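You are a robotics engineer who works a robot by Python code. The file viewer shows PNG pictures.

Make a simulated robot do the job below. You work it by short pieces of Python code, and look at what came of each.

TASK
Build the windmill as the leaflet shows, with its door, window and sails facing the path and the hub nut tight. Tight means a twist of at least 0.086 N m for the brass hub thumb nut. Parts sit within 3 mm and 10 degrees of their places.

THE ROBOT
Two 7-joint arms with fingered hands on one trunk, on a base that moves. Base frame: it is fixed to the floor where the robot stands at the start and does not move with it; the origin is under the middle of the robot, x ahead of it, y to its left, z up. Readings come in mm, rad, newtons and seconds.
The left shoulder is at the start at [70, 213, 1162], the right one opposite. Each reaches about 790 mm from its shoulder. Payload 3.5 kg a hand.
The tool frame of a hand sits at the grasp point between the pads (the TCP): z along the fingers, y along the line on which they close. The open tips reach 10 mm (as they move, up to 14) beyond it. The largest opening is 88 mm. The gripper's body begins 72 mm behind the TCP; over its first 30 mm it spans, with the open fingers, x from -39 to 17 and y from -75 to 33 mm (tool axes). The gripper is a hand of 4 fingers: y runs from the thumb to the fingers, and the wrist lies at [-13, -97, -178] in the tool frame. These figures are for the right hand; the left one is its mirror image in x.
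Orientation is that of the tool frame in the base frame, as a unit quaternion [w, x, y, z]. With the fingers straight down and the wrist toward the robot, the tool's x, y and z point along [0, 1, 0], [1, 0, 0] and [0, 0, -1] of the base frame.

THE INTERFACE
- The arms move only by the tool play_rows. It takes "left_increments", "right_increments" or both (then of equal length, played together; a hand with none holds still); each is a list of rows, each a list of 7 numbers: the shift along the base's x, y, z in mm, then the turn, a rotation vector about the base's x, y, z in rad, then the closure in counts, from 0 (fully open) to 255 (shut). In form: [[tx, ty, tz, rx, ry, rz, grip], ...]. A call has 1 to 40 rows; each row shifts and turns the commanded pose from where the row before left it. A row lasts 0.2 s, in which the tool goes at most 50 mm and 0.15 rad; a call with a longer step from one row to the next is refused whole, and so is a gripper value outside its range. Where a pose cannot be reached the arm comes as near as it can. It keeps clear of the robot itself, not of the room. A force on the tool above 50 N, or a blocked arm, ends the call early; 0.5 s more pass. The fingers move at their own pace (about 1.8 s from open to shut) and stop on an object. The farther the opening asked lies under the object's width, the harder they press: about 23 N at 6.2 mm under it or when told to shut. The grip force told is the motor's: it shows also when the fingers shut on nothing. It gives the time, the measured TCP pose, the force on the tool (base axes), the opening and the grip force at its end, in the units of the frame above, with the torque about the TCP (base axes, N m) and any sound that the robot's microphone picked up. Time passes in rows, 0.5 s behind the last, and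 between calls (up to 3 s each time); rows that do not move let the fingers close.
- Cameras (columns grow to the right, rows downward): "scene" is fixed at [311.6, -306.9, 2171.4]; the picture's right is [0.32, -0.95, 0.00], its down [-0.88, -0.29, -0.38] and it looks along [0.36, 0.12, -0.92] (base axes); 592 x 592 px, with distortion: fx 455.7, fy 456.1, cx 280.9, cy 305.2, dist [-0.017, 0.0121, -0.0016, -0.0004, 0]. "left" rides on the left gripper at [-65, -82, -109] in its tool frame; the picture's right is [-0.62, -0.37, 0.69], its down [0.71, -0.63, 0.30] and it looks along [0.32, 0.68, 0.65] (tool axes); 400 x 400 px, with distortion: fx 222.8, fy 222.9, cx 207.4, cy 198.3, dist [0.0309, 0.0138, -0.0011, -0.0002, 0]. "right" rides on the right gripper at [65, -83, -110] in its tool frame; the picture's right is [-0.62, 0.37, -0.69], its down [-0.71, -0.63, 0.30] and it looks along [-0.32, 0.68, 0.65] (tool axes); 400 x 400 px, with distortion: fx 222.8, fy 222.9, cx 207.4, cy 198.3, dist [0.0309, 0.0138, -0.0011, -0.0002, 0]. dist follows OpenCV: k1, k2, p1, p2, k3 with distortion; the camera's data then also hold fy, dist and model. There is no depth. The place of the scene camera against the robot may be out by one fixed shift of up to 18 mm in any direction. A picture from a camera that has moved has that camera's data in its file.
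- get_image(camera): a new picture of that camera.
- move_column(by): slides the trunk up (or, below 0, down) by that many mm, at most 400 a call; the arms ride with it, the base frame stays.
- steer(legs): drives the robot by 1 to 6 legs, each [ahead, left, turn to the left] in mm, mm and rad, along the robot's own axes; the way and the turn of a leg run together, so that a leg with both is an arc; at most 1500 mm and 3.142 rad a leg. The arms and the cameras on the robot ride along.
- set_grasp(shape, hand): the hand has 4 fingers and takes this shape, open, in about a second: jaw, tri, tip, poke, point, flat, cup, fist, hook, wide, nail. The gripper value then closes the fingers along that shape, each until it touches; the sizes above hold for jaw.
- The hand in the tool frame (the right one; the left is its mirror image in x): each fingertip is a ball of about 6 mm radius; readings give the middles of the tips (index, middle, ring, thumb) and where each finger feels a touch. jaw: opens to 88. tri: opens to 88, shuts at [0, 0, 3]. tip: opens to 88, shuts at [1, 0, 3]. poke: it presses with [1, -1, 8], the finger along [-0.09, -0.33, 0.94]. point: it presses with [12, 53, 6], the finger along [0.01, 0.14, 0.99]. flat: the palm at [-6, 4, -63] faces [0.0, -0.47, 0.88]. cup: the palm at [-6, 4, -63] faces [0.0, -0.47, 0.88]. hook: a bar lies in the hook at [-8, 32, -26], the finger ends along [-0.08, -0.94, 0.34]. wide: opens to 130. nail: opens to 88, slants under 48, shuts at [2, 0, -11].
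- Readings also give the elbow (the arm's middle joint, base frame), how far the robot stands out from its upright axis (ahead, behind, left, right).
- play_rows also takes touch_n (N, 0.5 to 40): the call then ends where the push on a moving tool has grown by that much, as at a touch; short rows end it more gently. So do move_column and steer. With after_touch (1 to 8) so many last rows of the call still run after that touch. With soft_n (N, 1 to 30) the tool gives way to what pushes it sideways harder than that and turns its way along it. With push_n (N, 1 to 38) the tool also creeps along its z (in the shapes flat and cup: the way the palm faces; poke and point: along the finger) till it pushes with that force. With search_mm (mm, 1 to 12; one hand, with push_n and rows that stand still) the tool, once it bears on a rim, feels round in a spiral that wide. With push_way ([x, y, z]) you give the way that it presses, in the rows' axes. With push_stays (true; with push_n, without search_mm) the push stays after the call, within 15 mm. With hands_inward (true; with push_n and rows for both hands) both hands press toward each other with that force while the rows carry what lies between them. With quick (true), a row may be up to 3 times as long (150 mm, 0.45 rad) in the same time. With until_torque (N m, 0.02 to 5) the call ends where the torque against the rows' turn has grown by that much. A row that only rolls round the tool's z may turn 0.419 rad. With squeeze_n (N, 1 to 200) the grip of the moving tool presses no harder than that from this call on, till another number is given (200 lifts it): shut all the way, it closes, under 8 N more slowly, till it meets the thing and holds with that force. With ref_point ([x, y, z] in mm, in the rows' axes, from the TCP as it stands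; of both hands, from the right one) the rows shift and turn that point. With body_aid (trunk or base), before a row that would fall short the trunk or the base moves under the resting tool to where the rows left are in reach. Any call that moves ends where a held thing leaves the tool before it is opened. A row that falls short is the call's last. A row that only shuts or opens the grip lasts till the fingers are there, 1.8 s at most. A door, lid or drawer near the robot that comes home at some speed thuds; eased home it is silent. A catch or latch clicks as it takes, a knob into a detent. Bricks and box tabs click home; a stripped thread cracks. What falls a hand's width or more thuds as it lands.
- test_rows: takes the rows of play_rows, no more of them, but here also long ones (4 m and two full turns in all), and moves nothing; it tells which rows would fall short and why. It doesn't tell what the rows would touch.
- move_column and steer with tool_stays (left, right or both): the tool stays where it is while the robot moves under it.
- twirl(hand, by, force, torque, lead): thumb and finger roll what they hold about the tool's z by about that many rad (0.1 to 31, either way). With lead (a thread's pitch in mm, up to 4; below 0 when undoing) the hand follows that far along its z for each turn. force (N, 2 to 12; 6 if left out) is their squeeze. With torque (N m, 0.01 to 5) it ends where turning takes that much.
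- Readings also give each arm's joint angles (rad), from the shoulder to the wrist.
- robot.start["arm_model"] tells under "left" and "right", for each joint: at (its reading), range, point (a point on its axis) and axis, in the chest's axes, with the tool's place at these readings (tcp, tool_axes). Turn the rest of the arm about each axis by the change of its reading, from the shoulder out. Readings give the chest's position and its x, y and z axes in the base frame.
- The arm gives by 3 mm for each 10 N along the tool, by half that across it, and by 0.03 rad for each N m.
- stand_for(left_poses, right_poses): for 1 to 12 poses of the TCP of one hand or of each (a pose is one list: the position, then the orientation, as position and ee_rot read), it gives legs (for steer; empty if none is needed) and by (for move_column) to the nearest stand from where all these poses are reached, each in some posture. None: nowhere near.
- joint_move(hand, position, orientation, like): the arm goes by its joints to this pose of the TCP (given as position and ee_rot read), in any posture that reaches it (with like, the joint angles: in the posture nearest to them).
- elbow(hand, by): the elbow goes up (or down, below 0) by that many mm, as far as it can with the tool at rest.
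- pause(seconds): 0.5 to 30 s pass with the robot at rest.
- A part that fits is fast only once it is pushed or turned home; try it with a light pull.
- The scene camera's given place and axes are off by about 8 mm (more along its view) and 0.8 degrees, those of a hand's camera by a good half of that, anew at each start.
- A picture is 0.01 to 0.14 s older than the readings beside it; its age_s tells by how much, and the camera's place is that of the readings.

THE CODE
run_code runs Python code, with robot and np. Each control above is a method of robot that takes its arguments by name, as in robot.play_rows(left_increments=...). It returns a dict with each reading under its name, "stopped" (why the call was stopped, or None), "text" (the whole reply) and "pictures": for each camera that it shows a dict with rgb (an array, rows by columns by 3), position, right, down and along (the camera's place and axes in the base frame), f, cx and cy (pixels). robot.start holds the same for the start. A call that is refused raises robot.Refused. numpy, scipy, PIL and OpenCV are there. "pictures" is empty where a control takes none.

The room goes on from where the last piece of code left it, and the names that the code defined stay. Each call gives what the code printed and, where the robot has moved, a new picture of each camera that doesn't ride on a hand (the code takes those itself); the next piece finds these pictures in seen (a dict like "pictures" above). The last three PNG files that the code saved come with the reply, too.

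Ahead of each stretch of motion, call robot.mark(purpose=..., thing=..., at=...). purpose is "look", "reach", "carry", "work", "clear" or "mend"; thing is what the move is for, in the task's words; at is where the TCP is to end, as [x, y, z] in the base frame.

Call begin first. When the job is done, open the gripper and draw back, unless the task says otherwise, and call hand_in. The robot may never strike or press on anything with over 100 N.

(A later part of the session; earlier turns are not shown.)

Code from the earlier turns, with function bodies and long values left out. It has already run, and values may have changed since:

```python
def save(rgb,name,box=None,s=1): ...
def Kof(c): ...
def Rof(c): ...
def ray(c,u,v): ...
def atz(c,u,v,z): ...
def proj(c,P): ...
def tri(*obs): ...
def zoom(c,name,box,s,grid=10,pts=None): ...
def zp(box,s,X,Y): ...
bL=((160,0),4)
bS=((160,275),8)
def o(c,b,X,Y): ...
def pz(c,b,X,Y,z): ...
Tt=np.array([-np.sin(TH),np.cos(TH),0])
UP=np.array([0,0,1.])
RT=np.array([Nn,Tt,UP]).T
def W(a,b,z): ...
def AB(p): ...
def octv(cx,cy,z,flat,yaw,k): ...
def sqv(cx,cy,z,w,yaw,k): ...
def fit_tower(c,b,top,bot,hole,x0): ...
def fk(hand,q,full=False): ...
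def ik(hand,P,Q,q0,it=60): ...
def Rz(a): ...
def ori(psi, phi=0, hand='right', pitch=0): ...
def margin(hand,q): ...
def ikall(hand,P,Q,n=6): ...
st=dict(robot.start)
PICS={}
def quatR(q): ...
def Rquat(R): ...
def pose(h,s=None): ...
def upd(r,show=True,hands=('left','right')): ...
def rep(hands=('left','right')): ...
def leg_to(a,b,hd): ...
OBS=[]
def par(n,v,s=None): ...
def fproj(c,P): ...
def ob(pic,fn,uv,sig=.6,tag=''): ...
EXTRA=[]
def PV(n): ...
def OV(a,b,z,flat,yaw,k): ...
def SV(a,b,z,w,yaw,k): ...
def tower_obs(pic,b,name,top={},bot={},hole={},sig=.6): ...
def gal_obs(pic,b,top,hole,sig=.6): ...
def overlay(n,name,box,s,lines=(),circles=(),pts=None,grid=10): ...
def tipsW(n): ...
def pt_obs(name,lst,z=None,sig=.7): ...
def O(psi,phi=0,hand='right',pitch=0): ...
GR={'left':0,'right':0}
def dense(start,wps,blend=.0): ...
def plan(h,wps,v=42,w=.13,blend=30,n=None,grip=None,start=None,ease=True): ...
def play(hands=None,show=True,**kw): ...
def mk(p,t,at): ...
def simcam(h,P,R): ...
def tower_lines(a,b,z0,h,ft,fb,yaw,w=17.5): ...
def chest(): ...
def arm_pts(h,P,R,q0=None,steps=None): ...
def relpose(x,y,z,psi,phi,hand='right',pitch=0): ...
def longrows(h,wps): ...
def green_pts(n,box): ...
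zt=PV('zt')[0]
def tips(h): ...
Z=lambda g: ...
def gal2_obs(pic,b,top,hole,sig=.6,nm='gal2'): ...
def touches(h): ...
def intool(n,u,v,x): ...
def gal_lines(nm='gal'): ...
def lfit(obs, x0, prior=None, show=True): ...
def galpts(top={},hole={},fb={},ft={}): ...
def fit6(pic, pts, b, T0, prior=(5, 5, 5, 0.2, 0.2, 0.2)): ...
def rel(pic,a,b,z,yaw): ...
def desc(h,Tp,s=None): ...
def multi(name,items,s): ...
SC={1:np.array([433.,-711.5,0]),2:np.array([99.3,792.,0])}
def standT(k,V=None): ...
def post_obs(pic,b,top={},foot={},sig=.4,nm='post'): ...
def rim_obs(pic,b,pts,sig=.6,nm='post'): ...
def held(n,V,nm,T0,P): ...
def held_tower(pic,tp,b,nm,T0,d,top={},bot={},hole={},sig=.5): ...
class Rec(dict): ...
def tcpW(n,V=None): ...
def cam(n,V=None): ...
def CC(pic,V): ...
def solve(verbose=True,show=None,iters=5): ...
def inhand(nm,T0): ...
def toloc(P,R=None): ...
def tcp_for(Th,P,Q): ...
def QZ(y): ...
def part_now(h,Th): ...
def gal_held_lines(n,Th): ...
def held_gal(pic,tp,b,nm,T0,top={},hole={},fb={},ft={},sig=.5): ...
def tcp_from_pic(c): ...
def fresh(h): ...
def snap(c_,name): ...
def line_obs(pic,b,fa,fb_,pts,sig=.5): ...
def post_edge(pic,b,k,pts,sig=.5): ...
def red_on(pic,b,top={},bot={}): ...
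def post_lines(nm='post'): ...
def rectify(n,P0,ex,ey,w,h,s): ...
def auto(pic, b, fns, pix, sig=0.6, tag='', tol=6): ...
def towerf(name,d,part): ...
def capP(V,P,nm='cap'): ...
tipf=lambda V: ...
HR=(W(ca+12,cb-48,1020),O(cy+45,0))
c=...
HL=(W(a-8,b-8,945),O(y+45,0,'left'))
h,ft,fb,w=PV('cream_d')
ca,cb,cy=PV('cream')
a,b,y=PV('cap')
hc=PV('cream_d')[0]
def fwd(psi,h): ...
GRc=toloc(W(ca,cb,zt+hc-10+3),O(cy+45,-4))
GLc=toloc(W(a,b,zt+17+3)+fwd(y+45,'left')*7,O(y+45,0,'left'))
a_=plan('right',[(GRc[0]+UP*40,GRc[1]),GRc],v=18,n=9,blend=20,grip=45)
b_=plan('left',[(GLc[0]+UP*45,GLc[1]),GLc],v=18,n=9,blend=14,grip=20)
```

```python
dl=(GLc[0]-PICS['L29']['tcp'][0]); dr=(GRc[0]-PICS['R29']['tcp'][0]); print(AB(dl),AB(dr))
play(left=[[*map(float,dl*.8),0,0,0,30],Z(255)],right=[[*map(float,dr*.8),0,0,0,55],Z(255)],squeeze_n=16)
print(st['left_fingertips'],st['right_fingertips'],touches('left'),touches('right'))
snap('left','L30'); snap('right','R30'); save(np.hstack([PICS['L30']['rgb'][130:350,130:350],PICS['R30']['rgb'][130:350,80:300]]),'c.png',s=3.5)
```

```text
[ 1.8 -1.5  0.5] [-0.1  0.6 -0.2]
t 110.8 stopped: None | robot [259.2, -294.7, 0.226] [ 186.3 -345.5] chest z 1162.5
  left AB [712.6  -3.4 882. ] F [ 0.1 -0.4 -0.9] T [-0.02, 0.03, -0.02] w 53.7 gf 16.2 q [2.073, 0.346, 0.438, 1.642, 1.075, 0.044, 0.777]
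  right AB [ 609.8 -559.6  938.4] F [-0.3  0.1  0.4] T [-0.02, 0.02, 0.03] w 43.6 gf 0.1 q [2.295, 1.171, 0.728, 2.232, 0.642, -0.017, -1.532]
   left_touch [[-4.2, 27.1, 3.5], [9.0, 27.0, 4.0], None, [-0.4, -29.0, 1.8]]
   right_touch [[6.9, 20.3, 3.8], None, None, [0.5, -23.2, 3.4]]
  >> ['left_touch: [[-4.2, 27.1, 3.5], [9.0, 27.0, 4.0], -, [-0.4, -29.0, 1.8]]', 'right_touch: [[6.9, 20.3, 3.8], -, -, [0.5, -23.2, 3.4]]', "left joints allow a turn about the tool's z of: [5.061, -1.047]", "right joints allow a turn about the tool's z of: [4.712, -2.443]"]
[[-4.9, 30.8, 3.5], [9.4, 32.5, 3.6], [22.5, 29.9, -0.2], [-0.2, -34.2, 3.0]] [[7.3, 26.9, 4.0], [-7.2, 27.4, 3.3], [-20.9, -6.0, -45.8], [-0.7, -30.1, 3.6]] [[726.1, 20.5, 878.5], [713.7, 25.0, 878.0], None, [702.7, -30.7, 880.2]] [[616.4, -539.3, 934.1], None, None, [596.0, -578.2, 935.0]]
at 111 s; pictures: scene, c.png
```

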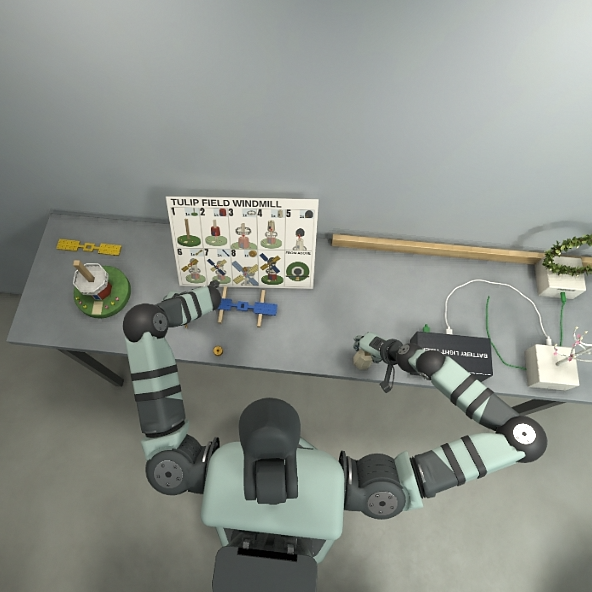

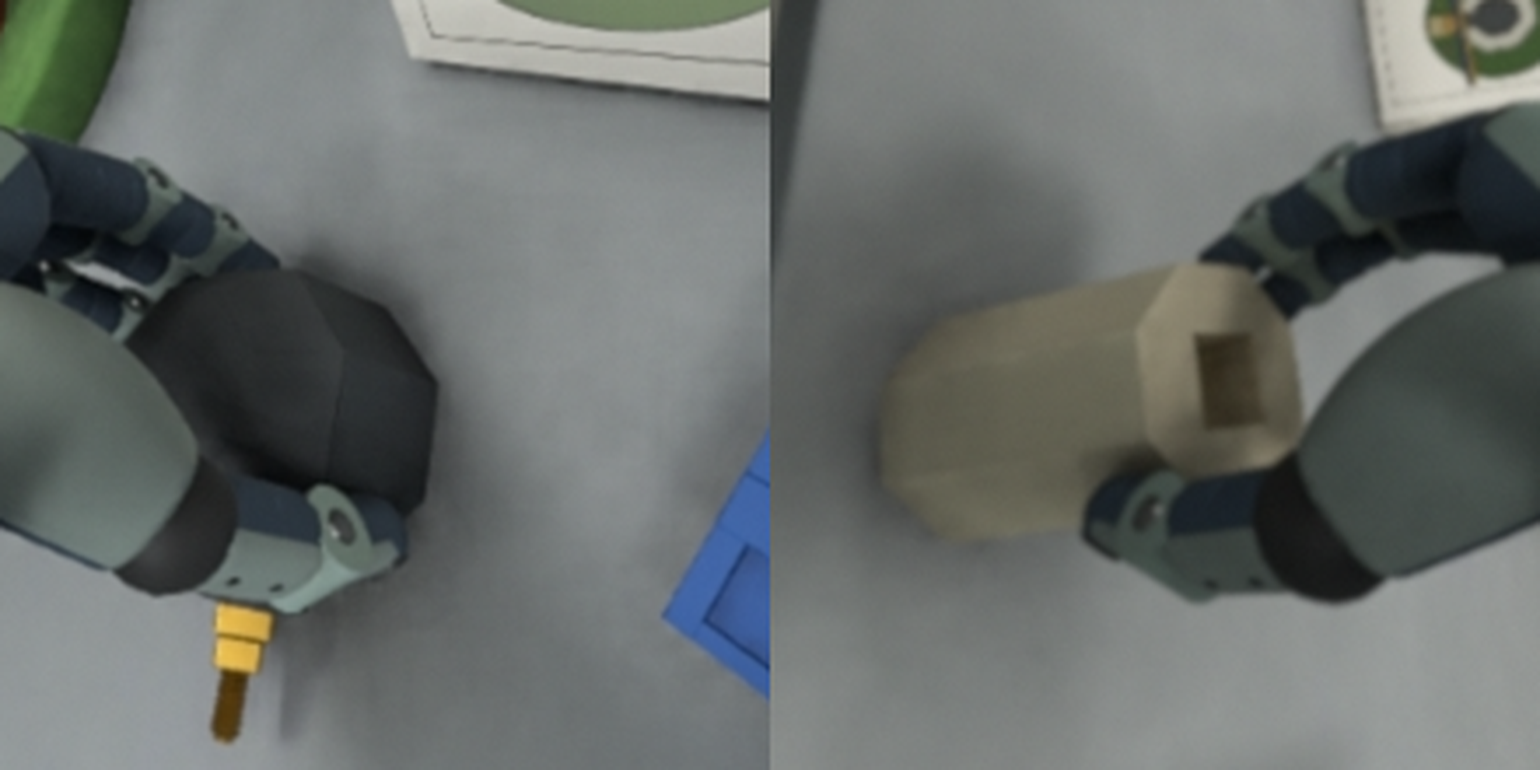

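```python
play(right=[Z(255)]*3,squeeze_n=16)
print(st['right_fingertips'],touches('right'))
snap('right','R30'); snap('left','L30')
```

```text
t 111.9 stopped: None | robot [259.2, -294.7, 0.226] [ 186.3 -345.5] chest z 1162.5
  right AB [ 609.8 -559.3  938.2] F [-0.5 -0.2 -0.7] T [-0.02, -0.01, -0.04] w 38.0 gf 16.2 q [2.293, 1.169, 0.728, 2.232, 0.641, -0.017, -1.531]
   left_touch [[-3.7, 27.0, 3.6], [8.8, 27.9, 2.1], [20.7, 25.9, -0.4], [-1.0, -28.0, 0.9]]
   right_touch [[6.9, 21.2, 2.7], [-7.4, 20.9, 2.8], None, [-0.5, -23.6, 3.2]]
  >> ['left_mean force: [-0.09, 0.02, -0.14]', 'left_touch: [[-3.7, 27.0, 3.6], [8.8, 27.9, 2.1], [20.7, 25.9, -0.4], [-1.0, -28.0, 0.9]]', 'right_mean force: [-0.18, 0.02, -0.03]', 'right_touch: [[6.9, 21.2, 2.7], [-7.4, 20.9, 2.8], -, [-0.5, -23.6, 3.2]]', "right joints allow a turn about the tool's z of: [4.712, -2.443]"]
[[6.4, 25.4, 2.9], [-7.2, 25.9, 3.4], [-20.5, -6.1, -51.1], [0.4, -28.1, 2.1]] [[616.8, -538.2, 935.0], [628.2, -546.9, 935.9], None, [596.5, -578.8, 935.1]]
at 112 s; pictures: scene
```

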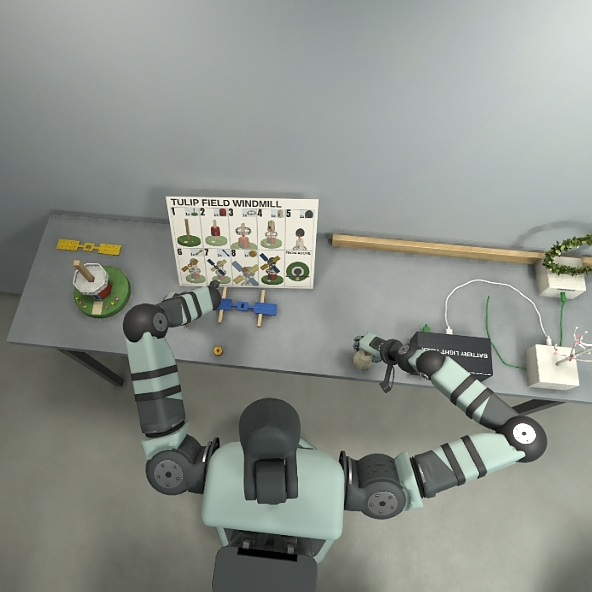

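```python
pl,Rl=pose('left'); pr,Rr=pose('right')
wr=[(pr+UP*45,Rr),relpose(455,-240,1090,-20,-4),relpose(485,-280,1170,-90,-4),relpose(490,-290,1178,-130,-4)]
wl=[(pl+UP*45,Rl),relpose(490,260,1135,49,0,'left')]
a_=plan('right',wr,blend=50); b_=plan('left',wl,n=len(a_),blend=30)
a_=[[0,0,2,0,0,0,255],[0,0,5,0,0,0,255]]+a_; b_=[[0,0,2,0,0,0,255],[0,0,5,0,0,0,255]]+b_
t=robot.test_rows(right_increments=a_,left_increments=b_)['text']; print(len(a_),t); assert 'every' in t
mk('carry','cream upper tower and cap',W(742,257,1178))
play(right=a_,left=b_)
snap('left','L31'); snap('right','R31'); save(np.hstack([PICS['L31']['rgb'][130:350,130:350],PICS['R31']['rgb'][130:350,80:300]]),'c.png',s=3.5)
snap('scene','S31'); zoom(PICS['S31'],'a.png',(340,230,480,340),8)
```

```text
29 right hand would fall short: row 25, 26, 27, 28 (row 25: the arm would meet the robot's body; short by 3.0 mm and 0.122 rad; another posture of the arm reaches the last pose; with body_aid the robot looks for a place from which the rows are in reach)
left fingertips at the last pose, as now bent (base frame): [[698.0, 92.0, 1138.0], [684.0, 101.0, 1138.0], [671.0, 105.0, 1141.0], [665.0, 41.0, 1138.0]]
right fingertips at the last pose, as now bent (base frame): [[795.0, -492.0, 1181.0], [782.0, -486.0, 1182.0], [787.0, -454.0, 1237.0], [813.0, -442.0, 1183.0]]
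Traceback (most recent call last):
  File "code74", line 7, in <module>
    t=robot.test_rows(right_increments=a_,left_increments=b_)['text']; print(len(a_),t); assert 'every' in t
                                                                                                ^^^^^^^^^^^^
AssertionError
at 112 s; pictures: scene
```

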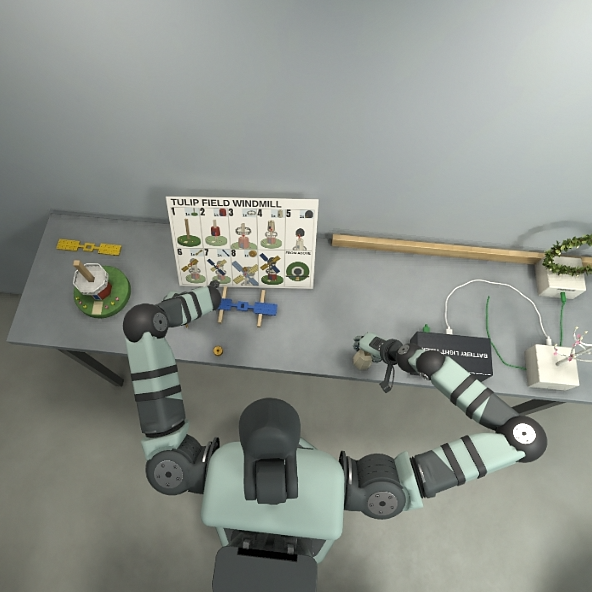

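```python
for (x,y_) in [(490,-340),(490,-380),(470,-400),(510,-400),(490,-430)]:
    wr=[(pr+UP*45,Rr),relpose(455,-260,1090,-20,-4),relpose(x-5,y_+15,1170,-90,-4),relpose(x,y_,1178,-130,-4)]
    ext=[relpose(x,y_+40,1155,-134,-4),relpose(x,y_+40,1035,-134,-4)]
    print(x,y_,robot.test_rows(right_increments=longrows('right',wr+ext))['text'].split('\n')[0][:170])
```

```text
490 -340 right hand would fall short: row 5, 6 (row 5: the arm would meet the robot's body; short by 35.0 mm and 0.052 rad; another posture of the arm reaches the last pose; with 
490 -380 every row is in reach
470 -400 every row is in reach
510 -400 every row is in reach
490 -430 every row is in reach
at 112 s; pictures: scene
```

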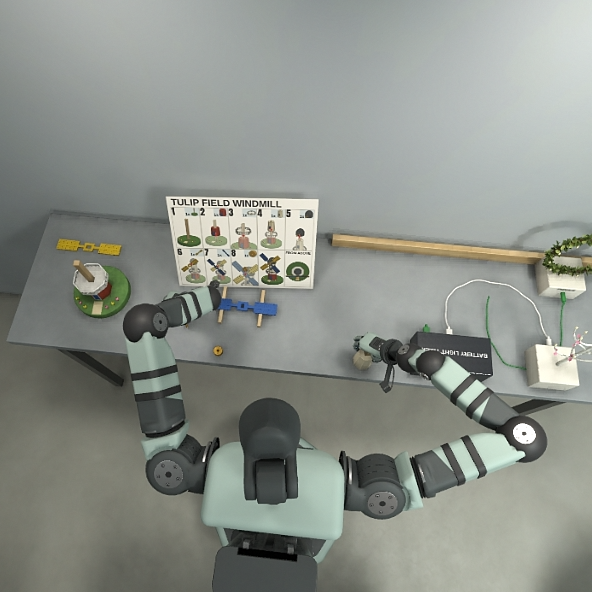

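```python
wr=[(pr+UP*45,Rr),relpose(455,-270,1090,-15,-4),relpose(485,-390,1168,-90,-4),relpose(490,-420,1178,-130,-4)]
a_=plan('right',wr,blend=50); b_=plan('left',wl,n=len(a_),blend=30)
a_=[[0,0,2,0,0,0,255],[0,0,5,0,0,0,255]]+a_; b_=[[0,0,2,0,0,0,255],[0,0,5,0,0,0,255]]+b_
t=robot.test_rows(right_increments=a_,left_increments=b_)['text']; print(len(a_),t); assert 'every' in t
mk('carry','cream upper tower and cap',W(742,257,1178))
play(right=a_,left=b_)
snap('left','L31'); snap('right','R31'); save(np.hstack([PICS['L31']['rgb'][130:350,130:350],PICS['R31']['rgb'][130:350,80:300]]),'c.png',s=3.5)
snap('scene','S31'); zoom(PICS['S31'],'a.png',(410,250,540,350),8)
```

```text
29 every row is in reach
left fingertips at the last pose, as now bent (base frame): [[698.0, 92.0, 1138.0], [684.0, 101.0, 1138.0], [671.0, 105.0, 1141.0], [665.0, 41.0, 1138.0]]
right fingertips at the last pose, as now bent (base frame): [[824.0, -618.0, 1182.0], [811.0, -612.0, 1183.0], [817.0, -580.0, 1237.0], [842.0, -568.0, 1183.0]]
t 118.7 stopped: None | robot [259.2, -294.7, 0.226] [ 186.3 -345.5] chest z 1162.7
  left AB [ 677.   -85.3 1140.7] F [ 0.2  0.3 -1. ] T [-0.03, -0.01, -0.02] w 47.1 gf 15.6 q [2.747, 0.321, 0.641, 1.845, 1.276, -0.354, 0.363]
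  right AB [ 674.6 -763.4 1185.4] F [ 0.9 -0.5 -0.5] T [0.03, -0.02, 0.0] w 37.2 gf 16.4 q [2.103, -0.148, -0.976, 0.855, 0.946, -1.841, 0.675]
   left_touch [[-3.7, 27.2, 2.4], [8.8, 27.0, 2.4], [20.8, 25.5, 0.6], [-0.6, -27.9, 1.8]]
   right_touch [[6.8, 20.9, 2.7], [-7.0, 21.2, 3.1], None, [0.7, -24.6, 3.0]]
  >> ['left_touch: [[-3.7, 27.2, 2.4], [8.8, 27.0, 2.4], [20.8, 25.5, 0.6], [-0.6, -27.9, 1.8]]', 'right_touch: [[6.8, 20.9, 2.7], [-7.0, 21.2, 3.1], -, [0.7, -24.6, 3.0]]', "left joints allow a turn about the tool's z of: [4.887, -1.047]", "right joints allow a turn about the tool's z of: [0.175, -3.84]"]
at 119 s; pictures: scene, c.png, a.png
```

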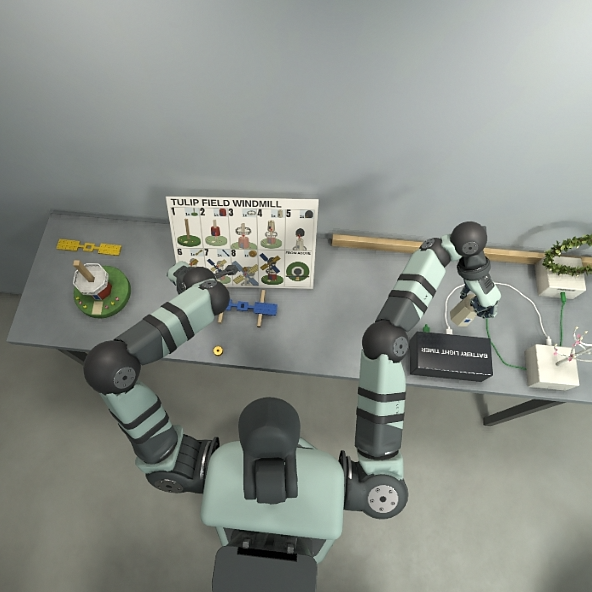

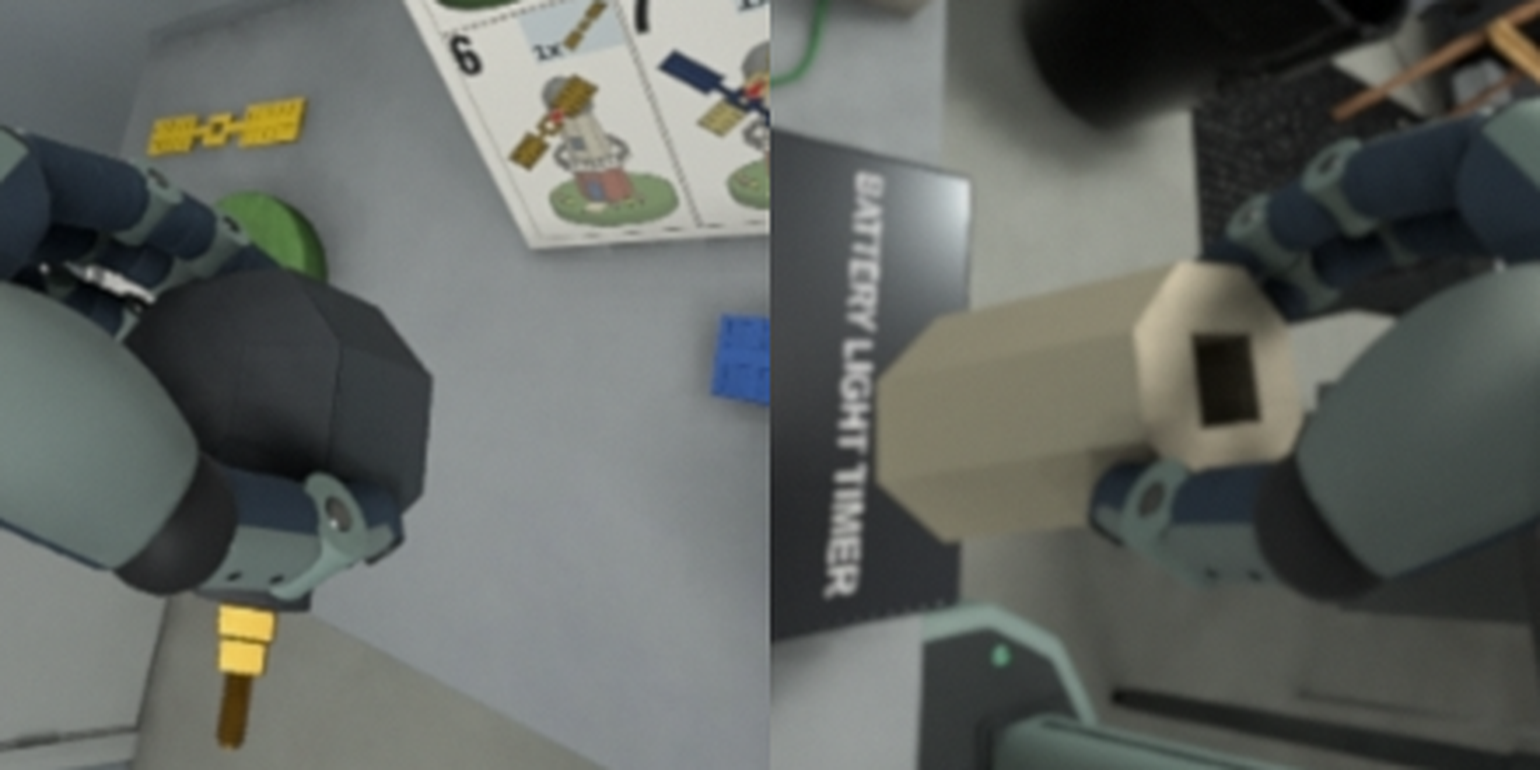

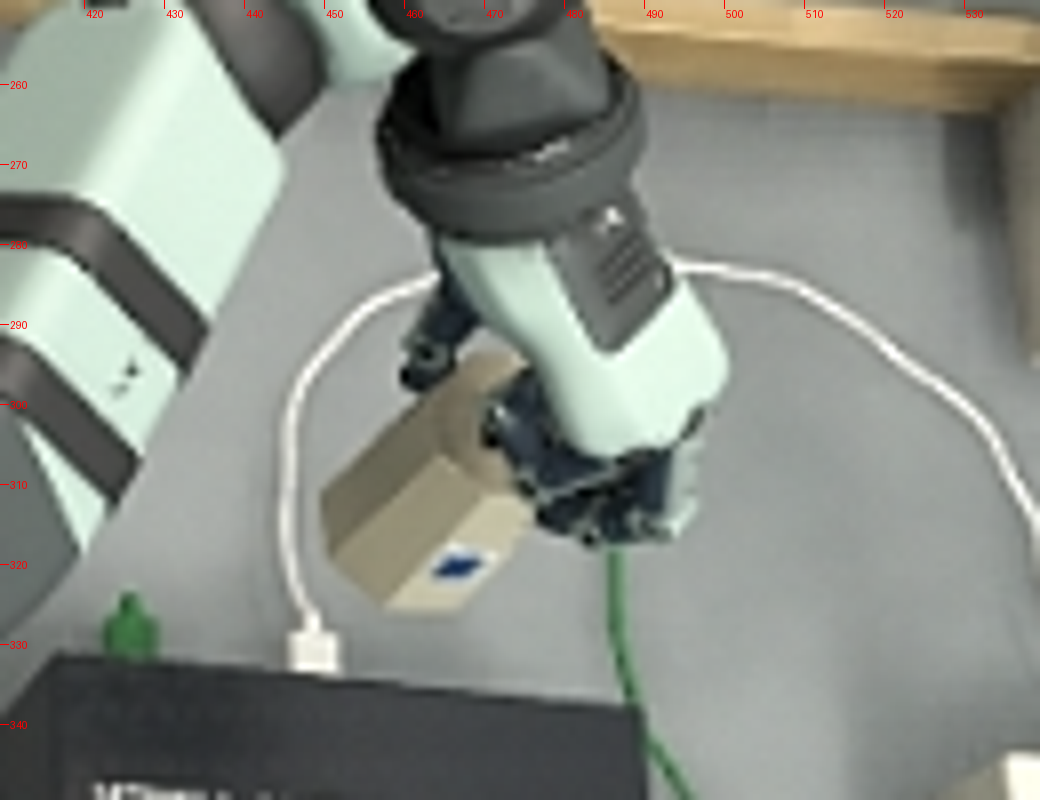

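```python
mk('carry','cream upper tower',W(742,257,1160))
r=upd(robot.steer(legs=[leg_to(250,615,0)]))
STAND=5; par('s5',[0,0,0],[1.5,1.5,.1]); SC[5]=np.array(st['robot x, y, heading'][:2]+[0.])
snap('right','R32'); snap('scene','S32')
overlay('R32','a.png',(60,130,300,370),4.5,lines=post_lines()[:1]+post_lines()[4:5])
zoom(PICS['R32'],'b.png',(100,190,245,300),8)
```

```text
t 124.3 stopped: None | robot [98.0, 657.6, 0.231] [243.4 618.7] chest z 1163.5
  left AB [ 737.   879.5 1140.8] F [-0.8 -0.3 -1.9] T [-0.01, -0.04, -0.01] w 47.1 gf 15.5 q [2.745, 0.321, 0.639, 1.845, 1.276, -0.353, 0.365]
  right AB [ 736.3  201.9 1185. ] F [ 0.1  0.9 -0.1] T [0.03, 0.01, 0.0] w 37.2 gf 16.1 q [2.103, -0.148, -0.976, 0.855, 0.946, -1.841, 0.675]
   left_touch [[-3.9, 26.5, 3.0], [9.2, 26.8, 3.0], [21.7, 25.8, -0.1], [0.0, -27.9, 2.1]]
   right_touch [[7.1, 20.4, 3.6], [-7.4, 20.9, 3.4], None, [0.8, -23.4, 3.0]]
at 124 s; pictures: scene, a.png, b.png
```

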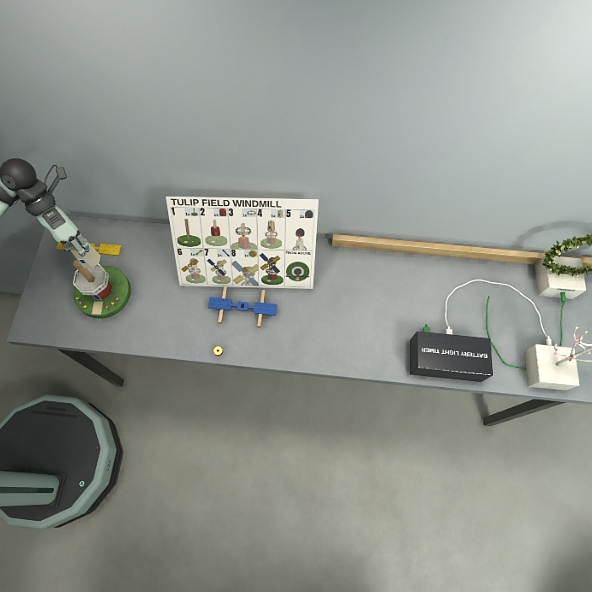

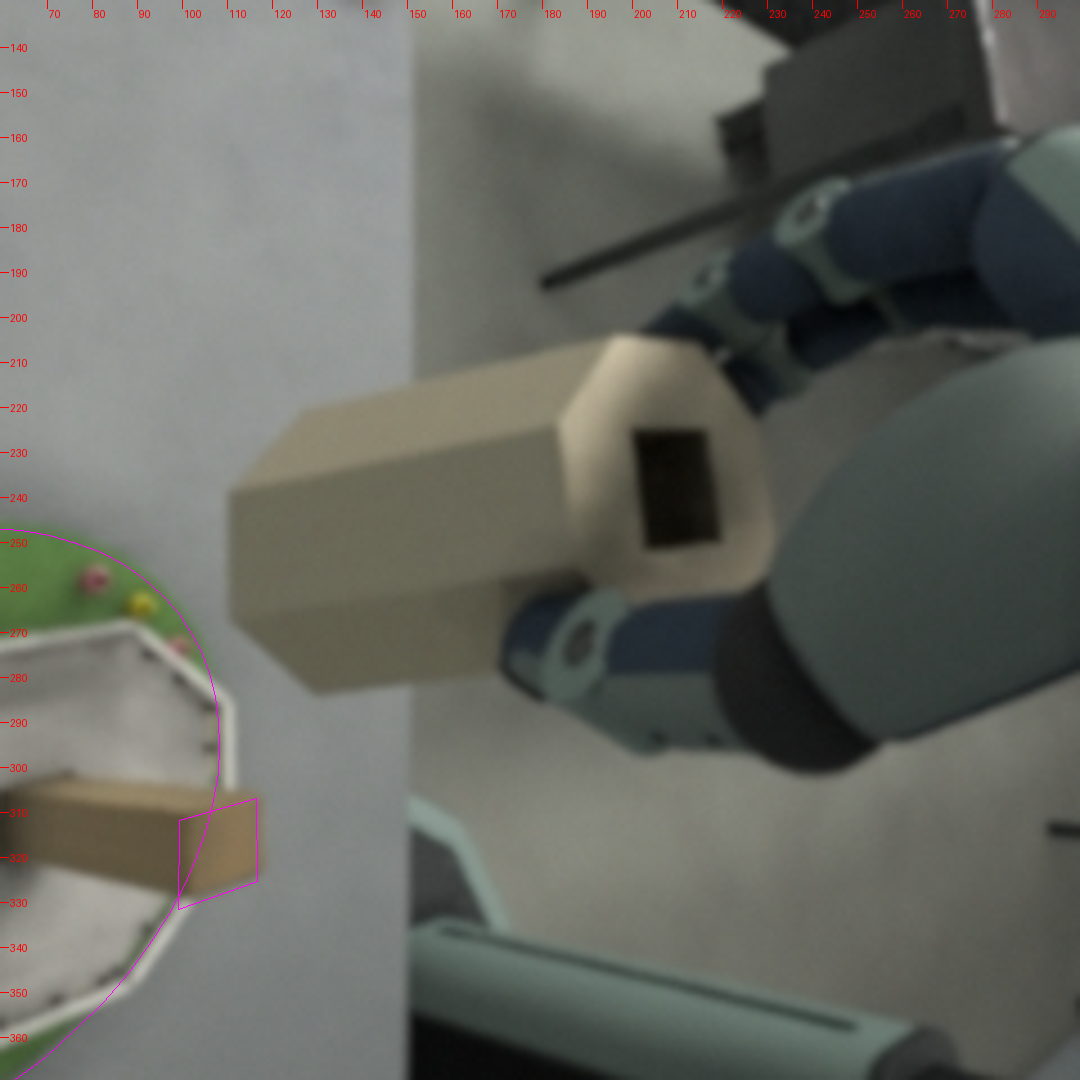

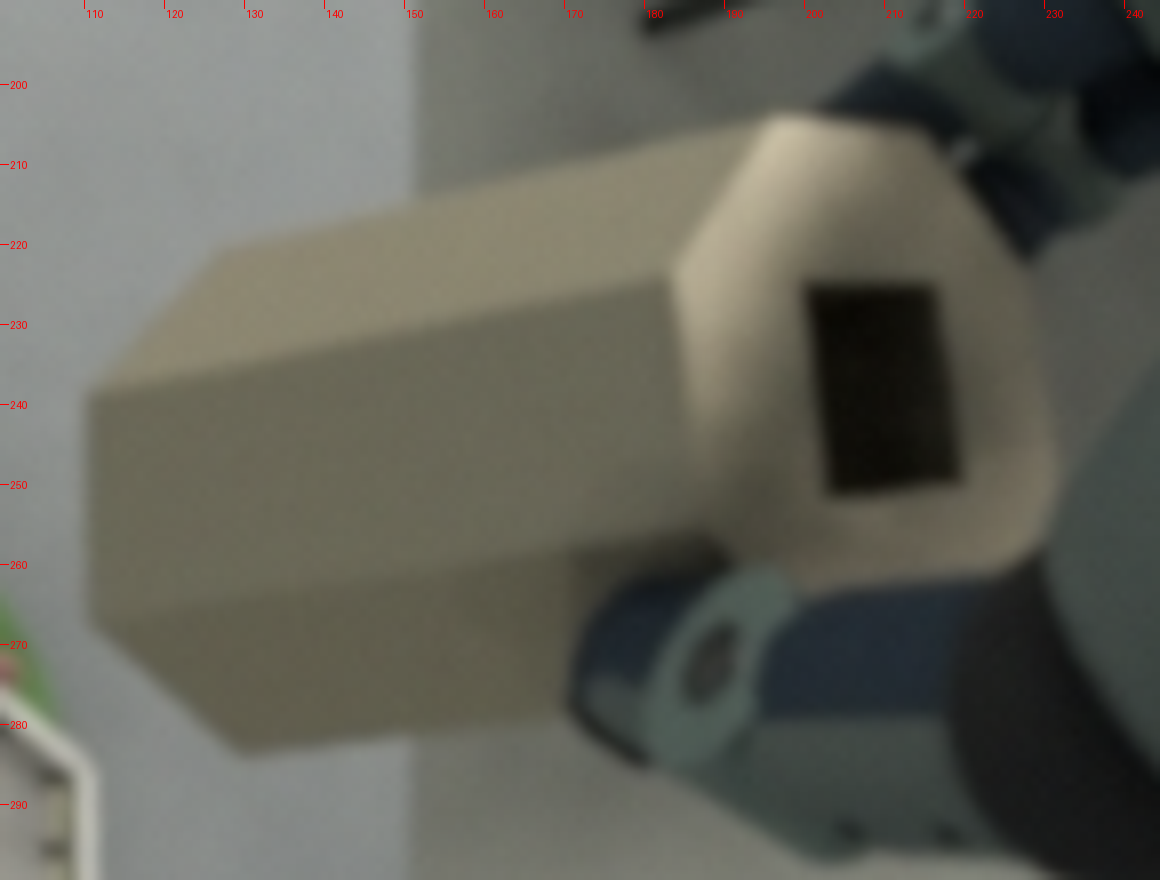

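```python
zoom(PICS['R32'],'a.png',(40,290,130,345),12)
zoom(PICS['R29'],'b.png',(100,190,245,300),8)
zoom(PICS['R30'],'c.png',(100,190,245,300),8)
```

```text
at 124 s; pictures: a.png, b.png, c.png
```

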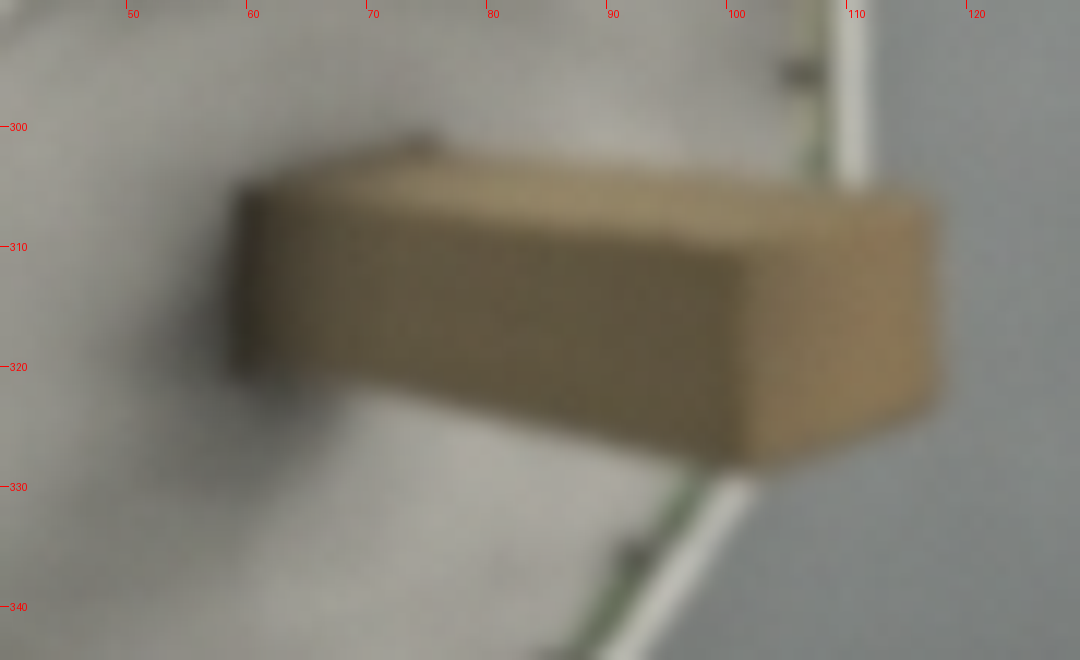

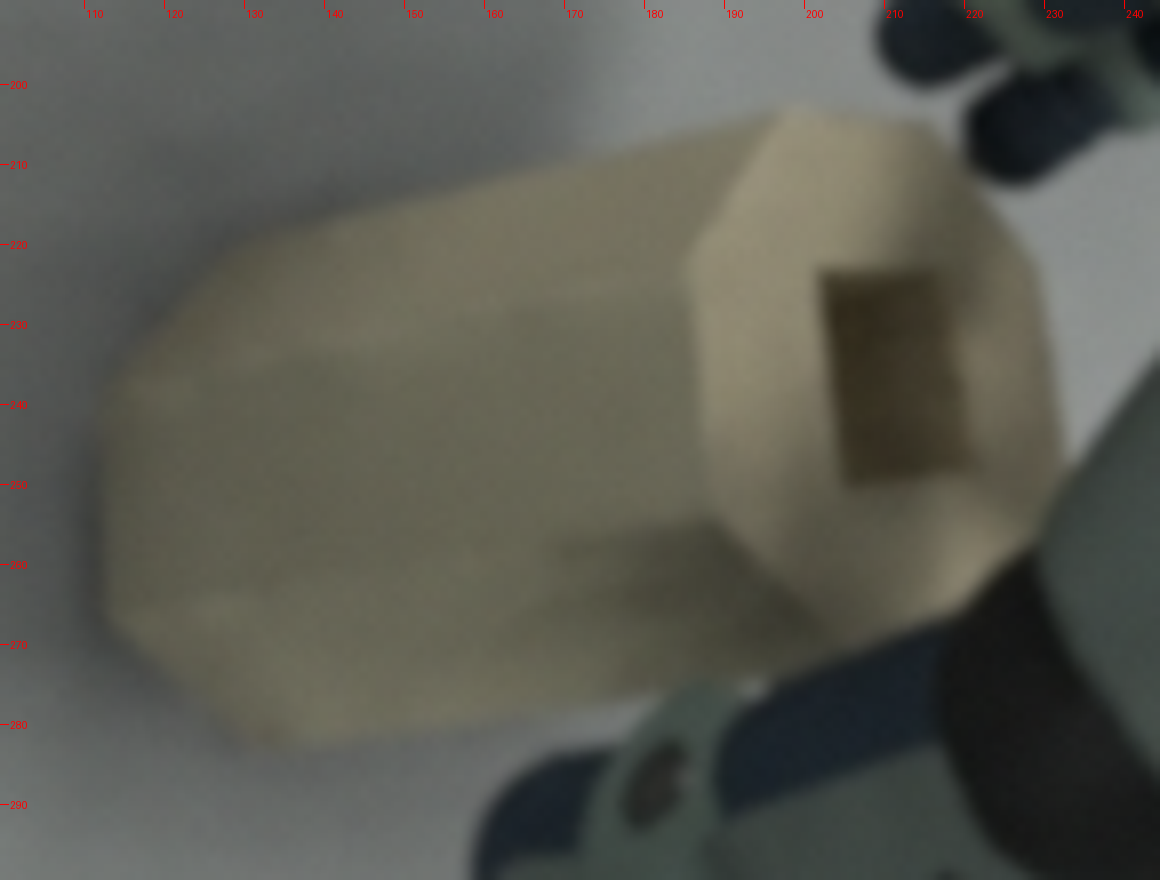

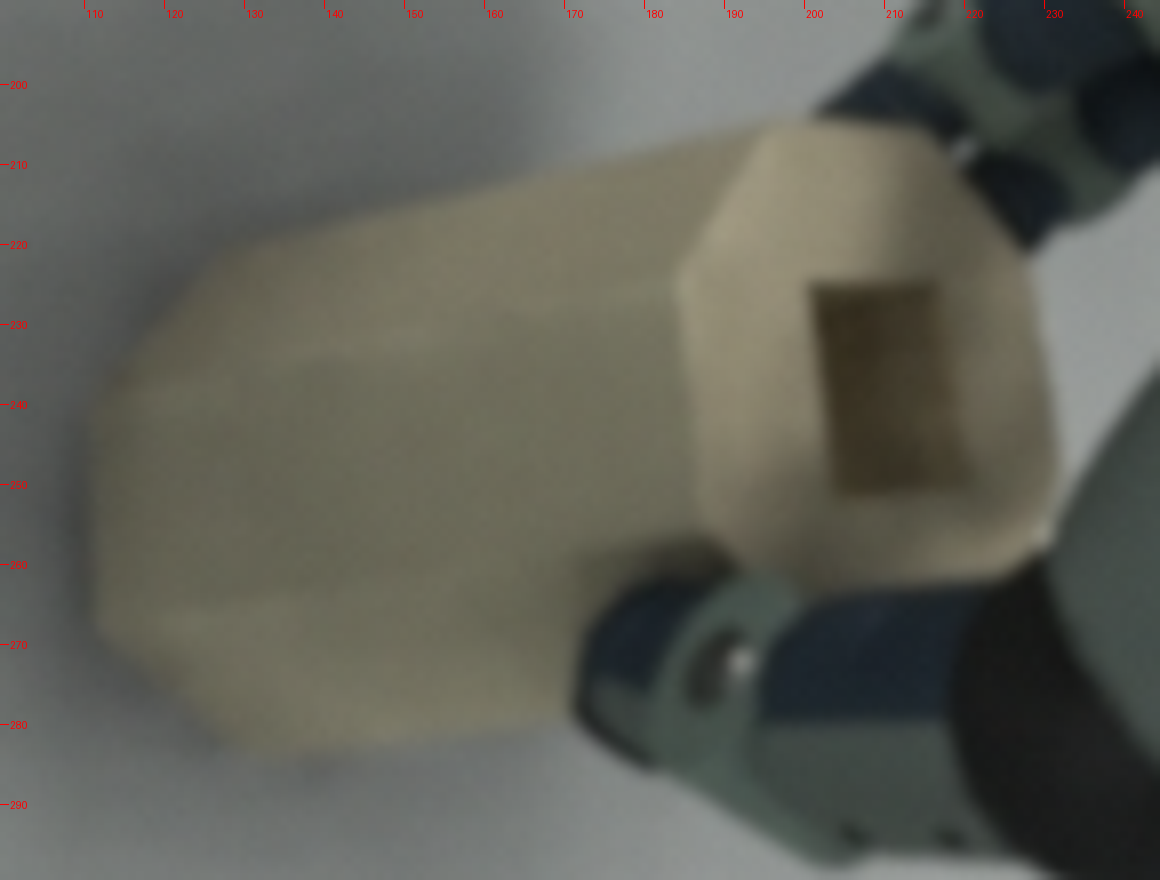

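```python
b_=((100,190),8)
auto('R29',b_,towerf('cream','cream_d','top'),[(787,103),(925,122),(1038,265),(1070,468),(688,260),(706,510)],.6,'cream')
auto('R29',b_,towerf('cream','cream_d','hole'),[(816,270),(948,270),(977,472),(841,488)],.5,'cream')
auto('R29',b_,towerf('cream','cream_d','bot'),[(236,240),(97,392),(103,622),(256,753)],.9,'cream')
Tc0=rel('R30',*PV('cream')[:2],zt,PV('cream')[2]); par('cream_h',[0]*6,[2,2,2,.03,.03,.04])
def heldf(tp,nm,T0,d,part):
    if part=='top': return {('top',k):(lambda V,k=k:held(tp,V,nm,T0,octv(0,0,V[d][0],V[d][1],0,k))) for k in range(8)}
    if part=='bot': return {('bot',k):(lambda V,k=k:held(tp,V,nm,T0,octv(0,0,0,V[d][2],0,k))) for k in range(8)}
    return {('hole',k):(lambda V,k=k:held(tp,V,nm,T0,sqv(0,0,V[d][0],V[d][3],0,k))) for k in range(4)}
auto('R32',b_,heldf('R32','cream_h',Tc0,'cream_d','top'),[(770,111),(915,122),(670,268),(1060,480),(1028,272)],.6,'cream_h')
auto('R32',b_,heldf('R32','cream_h',Tc0,'cream_d','hole'),[(802,283),(936,282),(965,484),(828,499)],.4,'cream_h')
auto('R32',b_,heldf('R32','cream_h',Tc0,'cream_d','bot'),[(219,246),(84,393),(89,620),(240,758)],.5,'cream_h')
EXTRA.append(lambda V:(held('R30',V,'cream_h',Tc0,np.zeros(3))[2]-V['zt'][0])/.6)
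postf={('post',k):(lambda V,k=k:SV(V['post'][0],V['post'][1],V['post_d'][0],V['post_d'][1],V['post'][2],k)) for k in range(4)}
b_=((40,290),12)
auto('R32',b_,postf,[(742,255),(938,200),(944,402),(748,478)],.5,'post')
post_edge('R32',b_,0,[(370,390),(520,428),(690,462)]); post_edge('R32',b_,3,[(400,215),(560,235),(700,250)],.8); post_edge('R32',b_,2,[(480,155),(700,175),(860,192)],.8)
solve(show=['c_right','s5','post','post_d','post_w','cream_d','cream_h','p_R32'])
Thc=inhand('cream_h',Tc0); print(desc('right',Thc,tcpW('R32')),part_now('right',Thc))
```

```text
R29 [(('top', 2), 2.3), (('top', 1), 2.0), (('top', 0), 1.7), (('top', 7), 1.6), (('top', 3), 2.6), (('top', 4), 1.2)]
R29 [(('hole', 1), 2.4), (('hole', 0), 1.8), (('hole', 3), 1.9), (('hole', 2), 2.0)]
R29 [(('bot', 2), 1.3), (('bot', 3), 1.1), (('bot', 4), 1.6), (('bot', 5), 1.1)]
R32 [(('top', 2), 0.9), (('top', 1), 0.7), (('top', 3), 0.6), (('top', 7), 1.1), (('top', 0), 0.8)]
R32 [(('hole', 1), 1.3), (('hole', 0), 1.1), (('hole', 3), 0.9), (('hole', 2), 0.5)]
R32 [(('bot', 2), 0.3), (('bot', 3), 0.7), (('bot', 4), 0.7), (('bot', 5), 0.7)]
R32 [(('post', 3), 2.2), (('post', 2), 1.4), (('post', 1), 2.8), (('post', 0), 3.5)]
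c_right [ 0.12 -0.18 -0.38] [-2.5  1.7 -1.9] sd [0.09 0.09 0.1 ] [0.6 0.6 0.8]
s5 [0.9 0.4 0. ] sd [1.  1.  0.1]
post [742.2 258.5   4.4] sd [0.8 0.8 0.4]
post_d [1067.7   15.3  887.7   84.1] sd [0.6 0.2 0.5 0.2]
post_w [15.1] sd [0.2]
cream_d [84.5 45.3 53.8 17.3] sd [0.5 0.2 0.4 0.2]
cream_h [0.3 0.3 0.4] [ 0.5  0.3 -0.2] sd [0.5 0.6 0.7] [0.2 0.3 0.4]
p_R32 [ 0.01 -0.01 -0.02] [0.2 0.1 0.2] sd [0.11 0.11 0.11] [0.7 0.7 0.7]
rms 0.61 worst [('L9', 'gal3 top1', [-0.1, 1.6]), ('R15', 'post top0', [-0.8, -0.9]), ('L9', 'gal3 top4', [-1.2, -0.7]), ('L21', 'post top2', [0.6, -0.6]), ('L9', 'gal3 top5', [0.9, 0.6])]
(array([ 737.7,  203. , 1107.3]), array([-175.2,   -0.1,    0.4])) (array([ 737.8,  202.8, 1106.9]), array([-174.9,   -0.1,    0.5]))
at 124 s; pictures: none, as the robot has not moved
```

```python
def tcpG(Th,P,Q): R=Q@Th[1].T; return P-R@Th[0],R
pa,pb,py=PV('post'); ztop=PV('post_d')[0]
tg=tcpG(Thc,W(pa,pb,ztop+6),QZ(py-180))
mk('carry','cream upper tower',tg[0]-UP*114)
rows=plan('right',[(tg[0]+UP*14-Tt*8,tg[1]),tg],v=16,w=.06,blend=16,start=tcpW('R32'))
play(right=rows); snap('right','R33'); print(desc('right',Thc,tcpW('R33')))
def held_tower_lines(n,Th,d):
    p,R=tcpW(n); f=lambda P:p+R@(Th[0]+Th[1]@P); h,ft,fb,w=PV(d)
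    return [[f(octv(0,0,h,ft,0,k)) for k in range(9)],[f(octv(0,0,0,fb,0,k)) for k in range(9)],[f(sqv(0,0,0,w,0,k)) for k in range(5)]]
def post_lines(zb=959.4):
    a,b,y=PV('post'); z1,w,z0,rad=PV('post_d')
    return [[SV(a,b,z1,w,y,k) for k in range(5)]]+[[SV(a,b,z1,w,y,k),SV(a,b,zb,w,y,k)] for k in range(4)]+[[W(a+rad*np.cos(t),b+rad*np.sin(t),z0) for t in np.linspace(0,6.284,60)]]+[[OV(a,b,z0+64+21.3,89.6,y,k) for k in range(9)]]
overlay('R33','a.png',(10,190,200,330),6,lines=post_lines()+held_tower_lines('R33',Thc,'cream_d'))
```

```text
t 126.0 stopped: None | robot [98.0, 657.7, 0.231] [243.4 618.8] chest z 1163.0
  right AB [ 741.4  257.6 1152.3] F [1.1 0.3 0. ] T [-0.05, 0.03, -0.01] w 37.2 gf 15.3 q [2.145, -0.269, -0.785, 0.997, 1.014, -1.778, 0.784]
   left_touch [[-1.8, 24.6, 3.2], [8.7, 26.8, 3.0], [20.3, 26.2, -0.4], [1.2, -27.5, 2.2]]
   right_touch [[6.3, 20.4, 3.7], [-7.0, 20.4, 3.9], None, [0.4, -24.0, 2.9]]
  >> ['left_touch: [[-1.8, 24.6, 3.2], [8.7, 26.8, 3.0], [20.3, 26.2, -0.4], [1.2, -27.5, 2.2]]', 'right_touch: [[6.3, 20.4, 3.7], [-7.0, 20.4, 3.9], -, [0.4, -24.0, 2.9]]', "right joints allow a turn about the tool's z of: [0.349, -4.189]"]
(array([ 742.1,  259. , 1074. ]), array([-175.6,   -0.1,   -0.1]))
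at 126 s; pictures: scene, a.png
```

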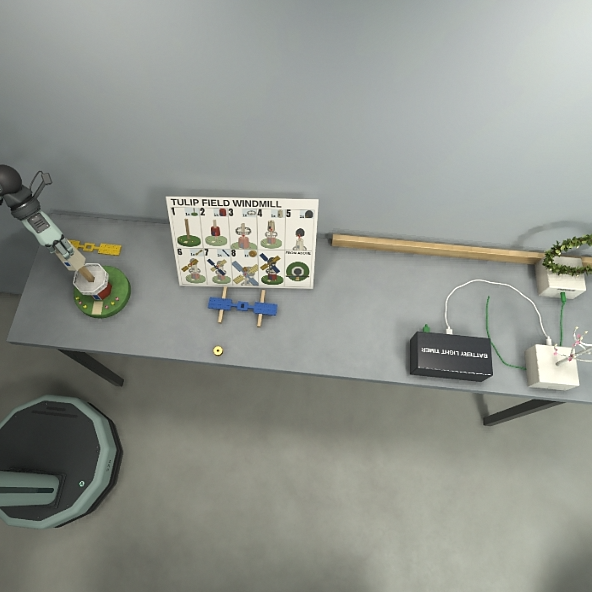

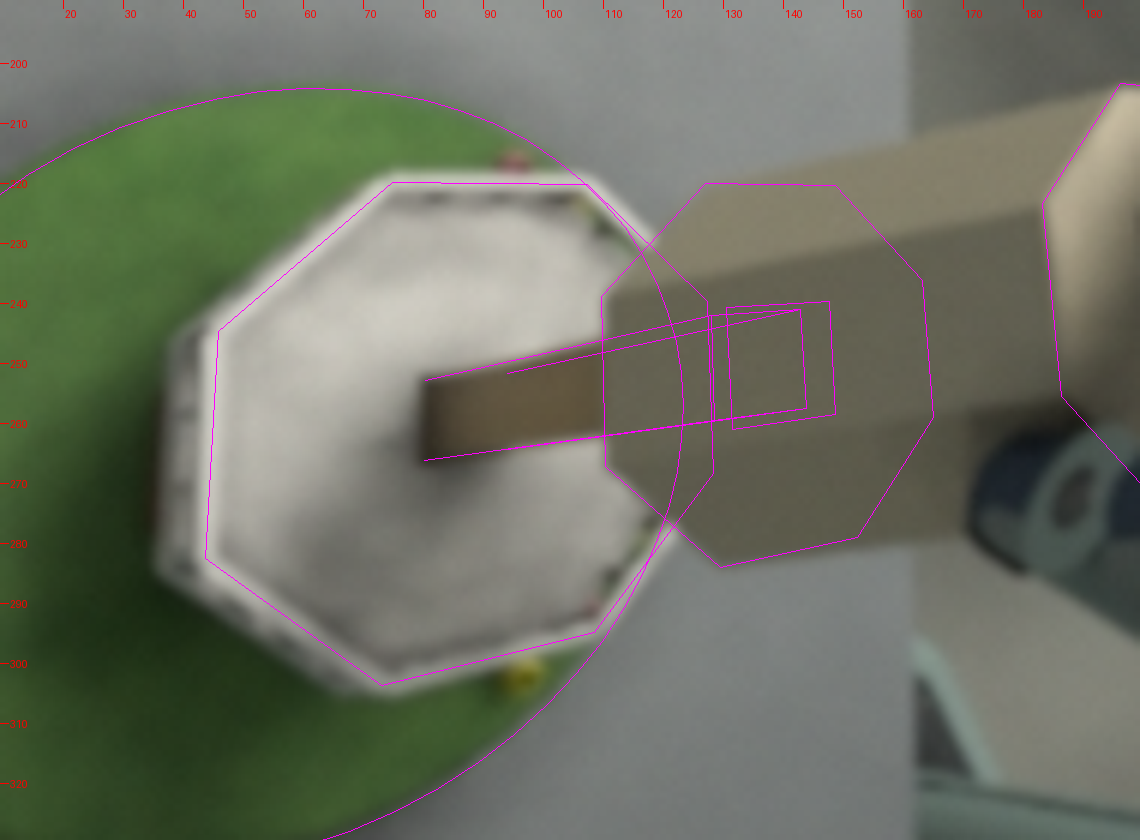

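```python
play(right=[[*map(float,W(0,-.4,-2)),0,0,0,255]]+[[0,0,-2,0,0,0,255]]*8,touch_n=3); print(part_now('right',Thc))
```

```text
t 128.2 stopped: None | robot [98.0, 657.7, 0.231] [243.4 618.8] chest z 1163.0
  right AB [ 740.5  257.2 1133.8] F [-0.   0.7 -1.4] T [0.0, 0.0, -0.02] w 37.2 gf 16.2 q [2.142, -0.251, -0.705, 1.016, 1.089, -1.717, 0.771]
   left_touch [[-2.0, 23.5, 3.1], [8.9, 27.2, 2.9], [20.9, 25.1, -0.1], [1.3, -26.9, 2.0]]
   right_touch [[6.7, 21.0, 3.5], [-5.7, 20.6, 3.6], None, [1.5, -24.0, 4.0]]
  >> ['left_touch: [[-2.0, 23.5, 3.1], [8.9, 27.2, 2.9], [20.9, 25.1, -0.1], [1.3, -26.9, 2.0]]', 'right_touch: [[6.7, 21.0, 3.5], [-5.7, 20.6, 3.6], -, [1.5, -24.0, 4.0]]', "right joints allow a turn about the tool's z of: [0.349, -4.363]"]
(array([ 741.8,  258.8, 1055.7]), array([-175.6,   -0.2,   -0.1]))
at 128 s; pictures: scene
```

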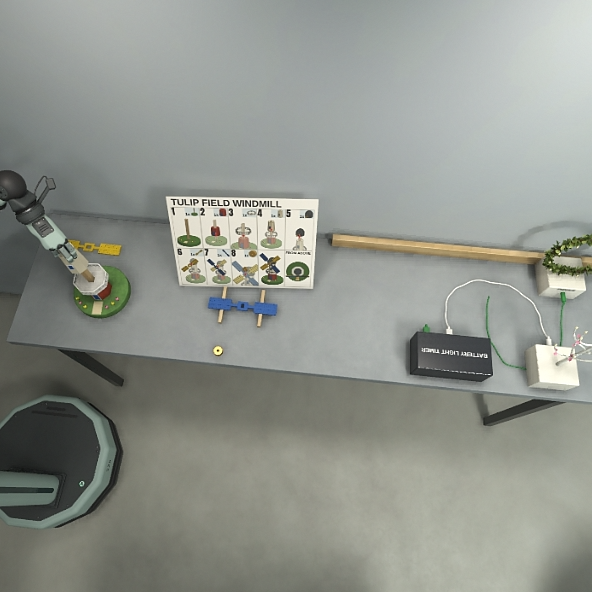

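```python
play(right=[[0,0,-5,0,0,0,255]]*18+[[0,0,-2,0,0,0,255]]*6,touch_n=5); print(part_now('right',Thc))
snap('right','R34'); snap('left','L34')
save(np.hstack([PICS['L31']['rgb'][130:350,130:350],PICS['L34']['rgb'][130:350,130:350]]),'c.png',s=3.5)
overlay('R34','a.png',(40,150,290,330),4.5,lines=post_lines()[:1]+held_tower_lines('R34',Thc,'cream_d'))
```

```text
t 133.4 stopped: stopped in row 24 (right hand): the force on the tool changed by as much as was asked; the commanded pose now lies on the row's line, as far along as the tool got | robot [98.0, 657.7, 0.231] [243.4 618.8] chest z 1164.9
  right AB [ 740.6  257.3 1039.4] F [0.8 0.5 0.9] T [-0.01, -0.03, 0.0] w 37.2 gf 15.5 q [2.154, -0.093, -0.218, 1.134, 1.211, -1.314, 1.005]
   left_touch [[-2.7, 24.2, 2.1], [9.7, 27.3, 3.5], [21.7, 26.1, 0.3], [-0.8, -27.0, 2.0]]
   right_touch [[6.7, 20.5, 2.8], [-6.6, 20.9, 3.2], None, [1.0, -24.2, 3.4]]
  >> ['left_touch: [[-2.7, 24.2, 2.1], [9.7, 27.3, 3.5], [21.7, 26.1, 0.3], [-0.8, -27.0, 2.0]]', 'right_touch: [[6.7, 20.5, 2.8], [-6.6, 20.9, 3.2], -, [1.0, -24.2, 3.4]]', "right joints allow a turn about the tool's z of: [2.269, -6.109]", "stopped in row 24 (right hand): the force on the tool changed by as much as was asked; the commanded pose now lies on the row's line, as far along as the tool got"]
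(array([742. , 258.9, 961.3]), array([-175.6,   -0.1,   -0. ]))
at 133 s; pictures: scene, c.png, a.png
```

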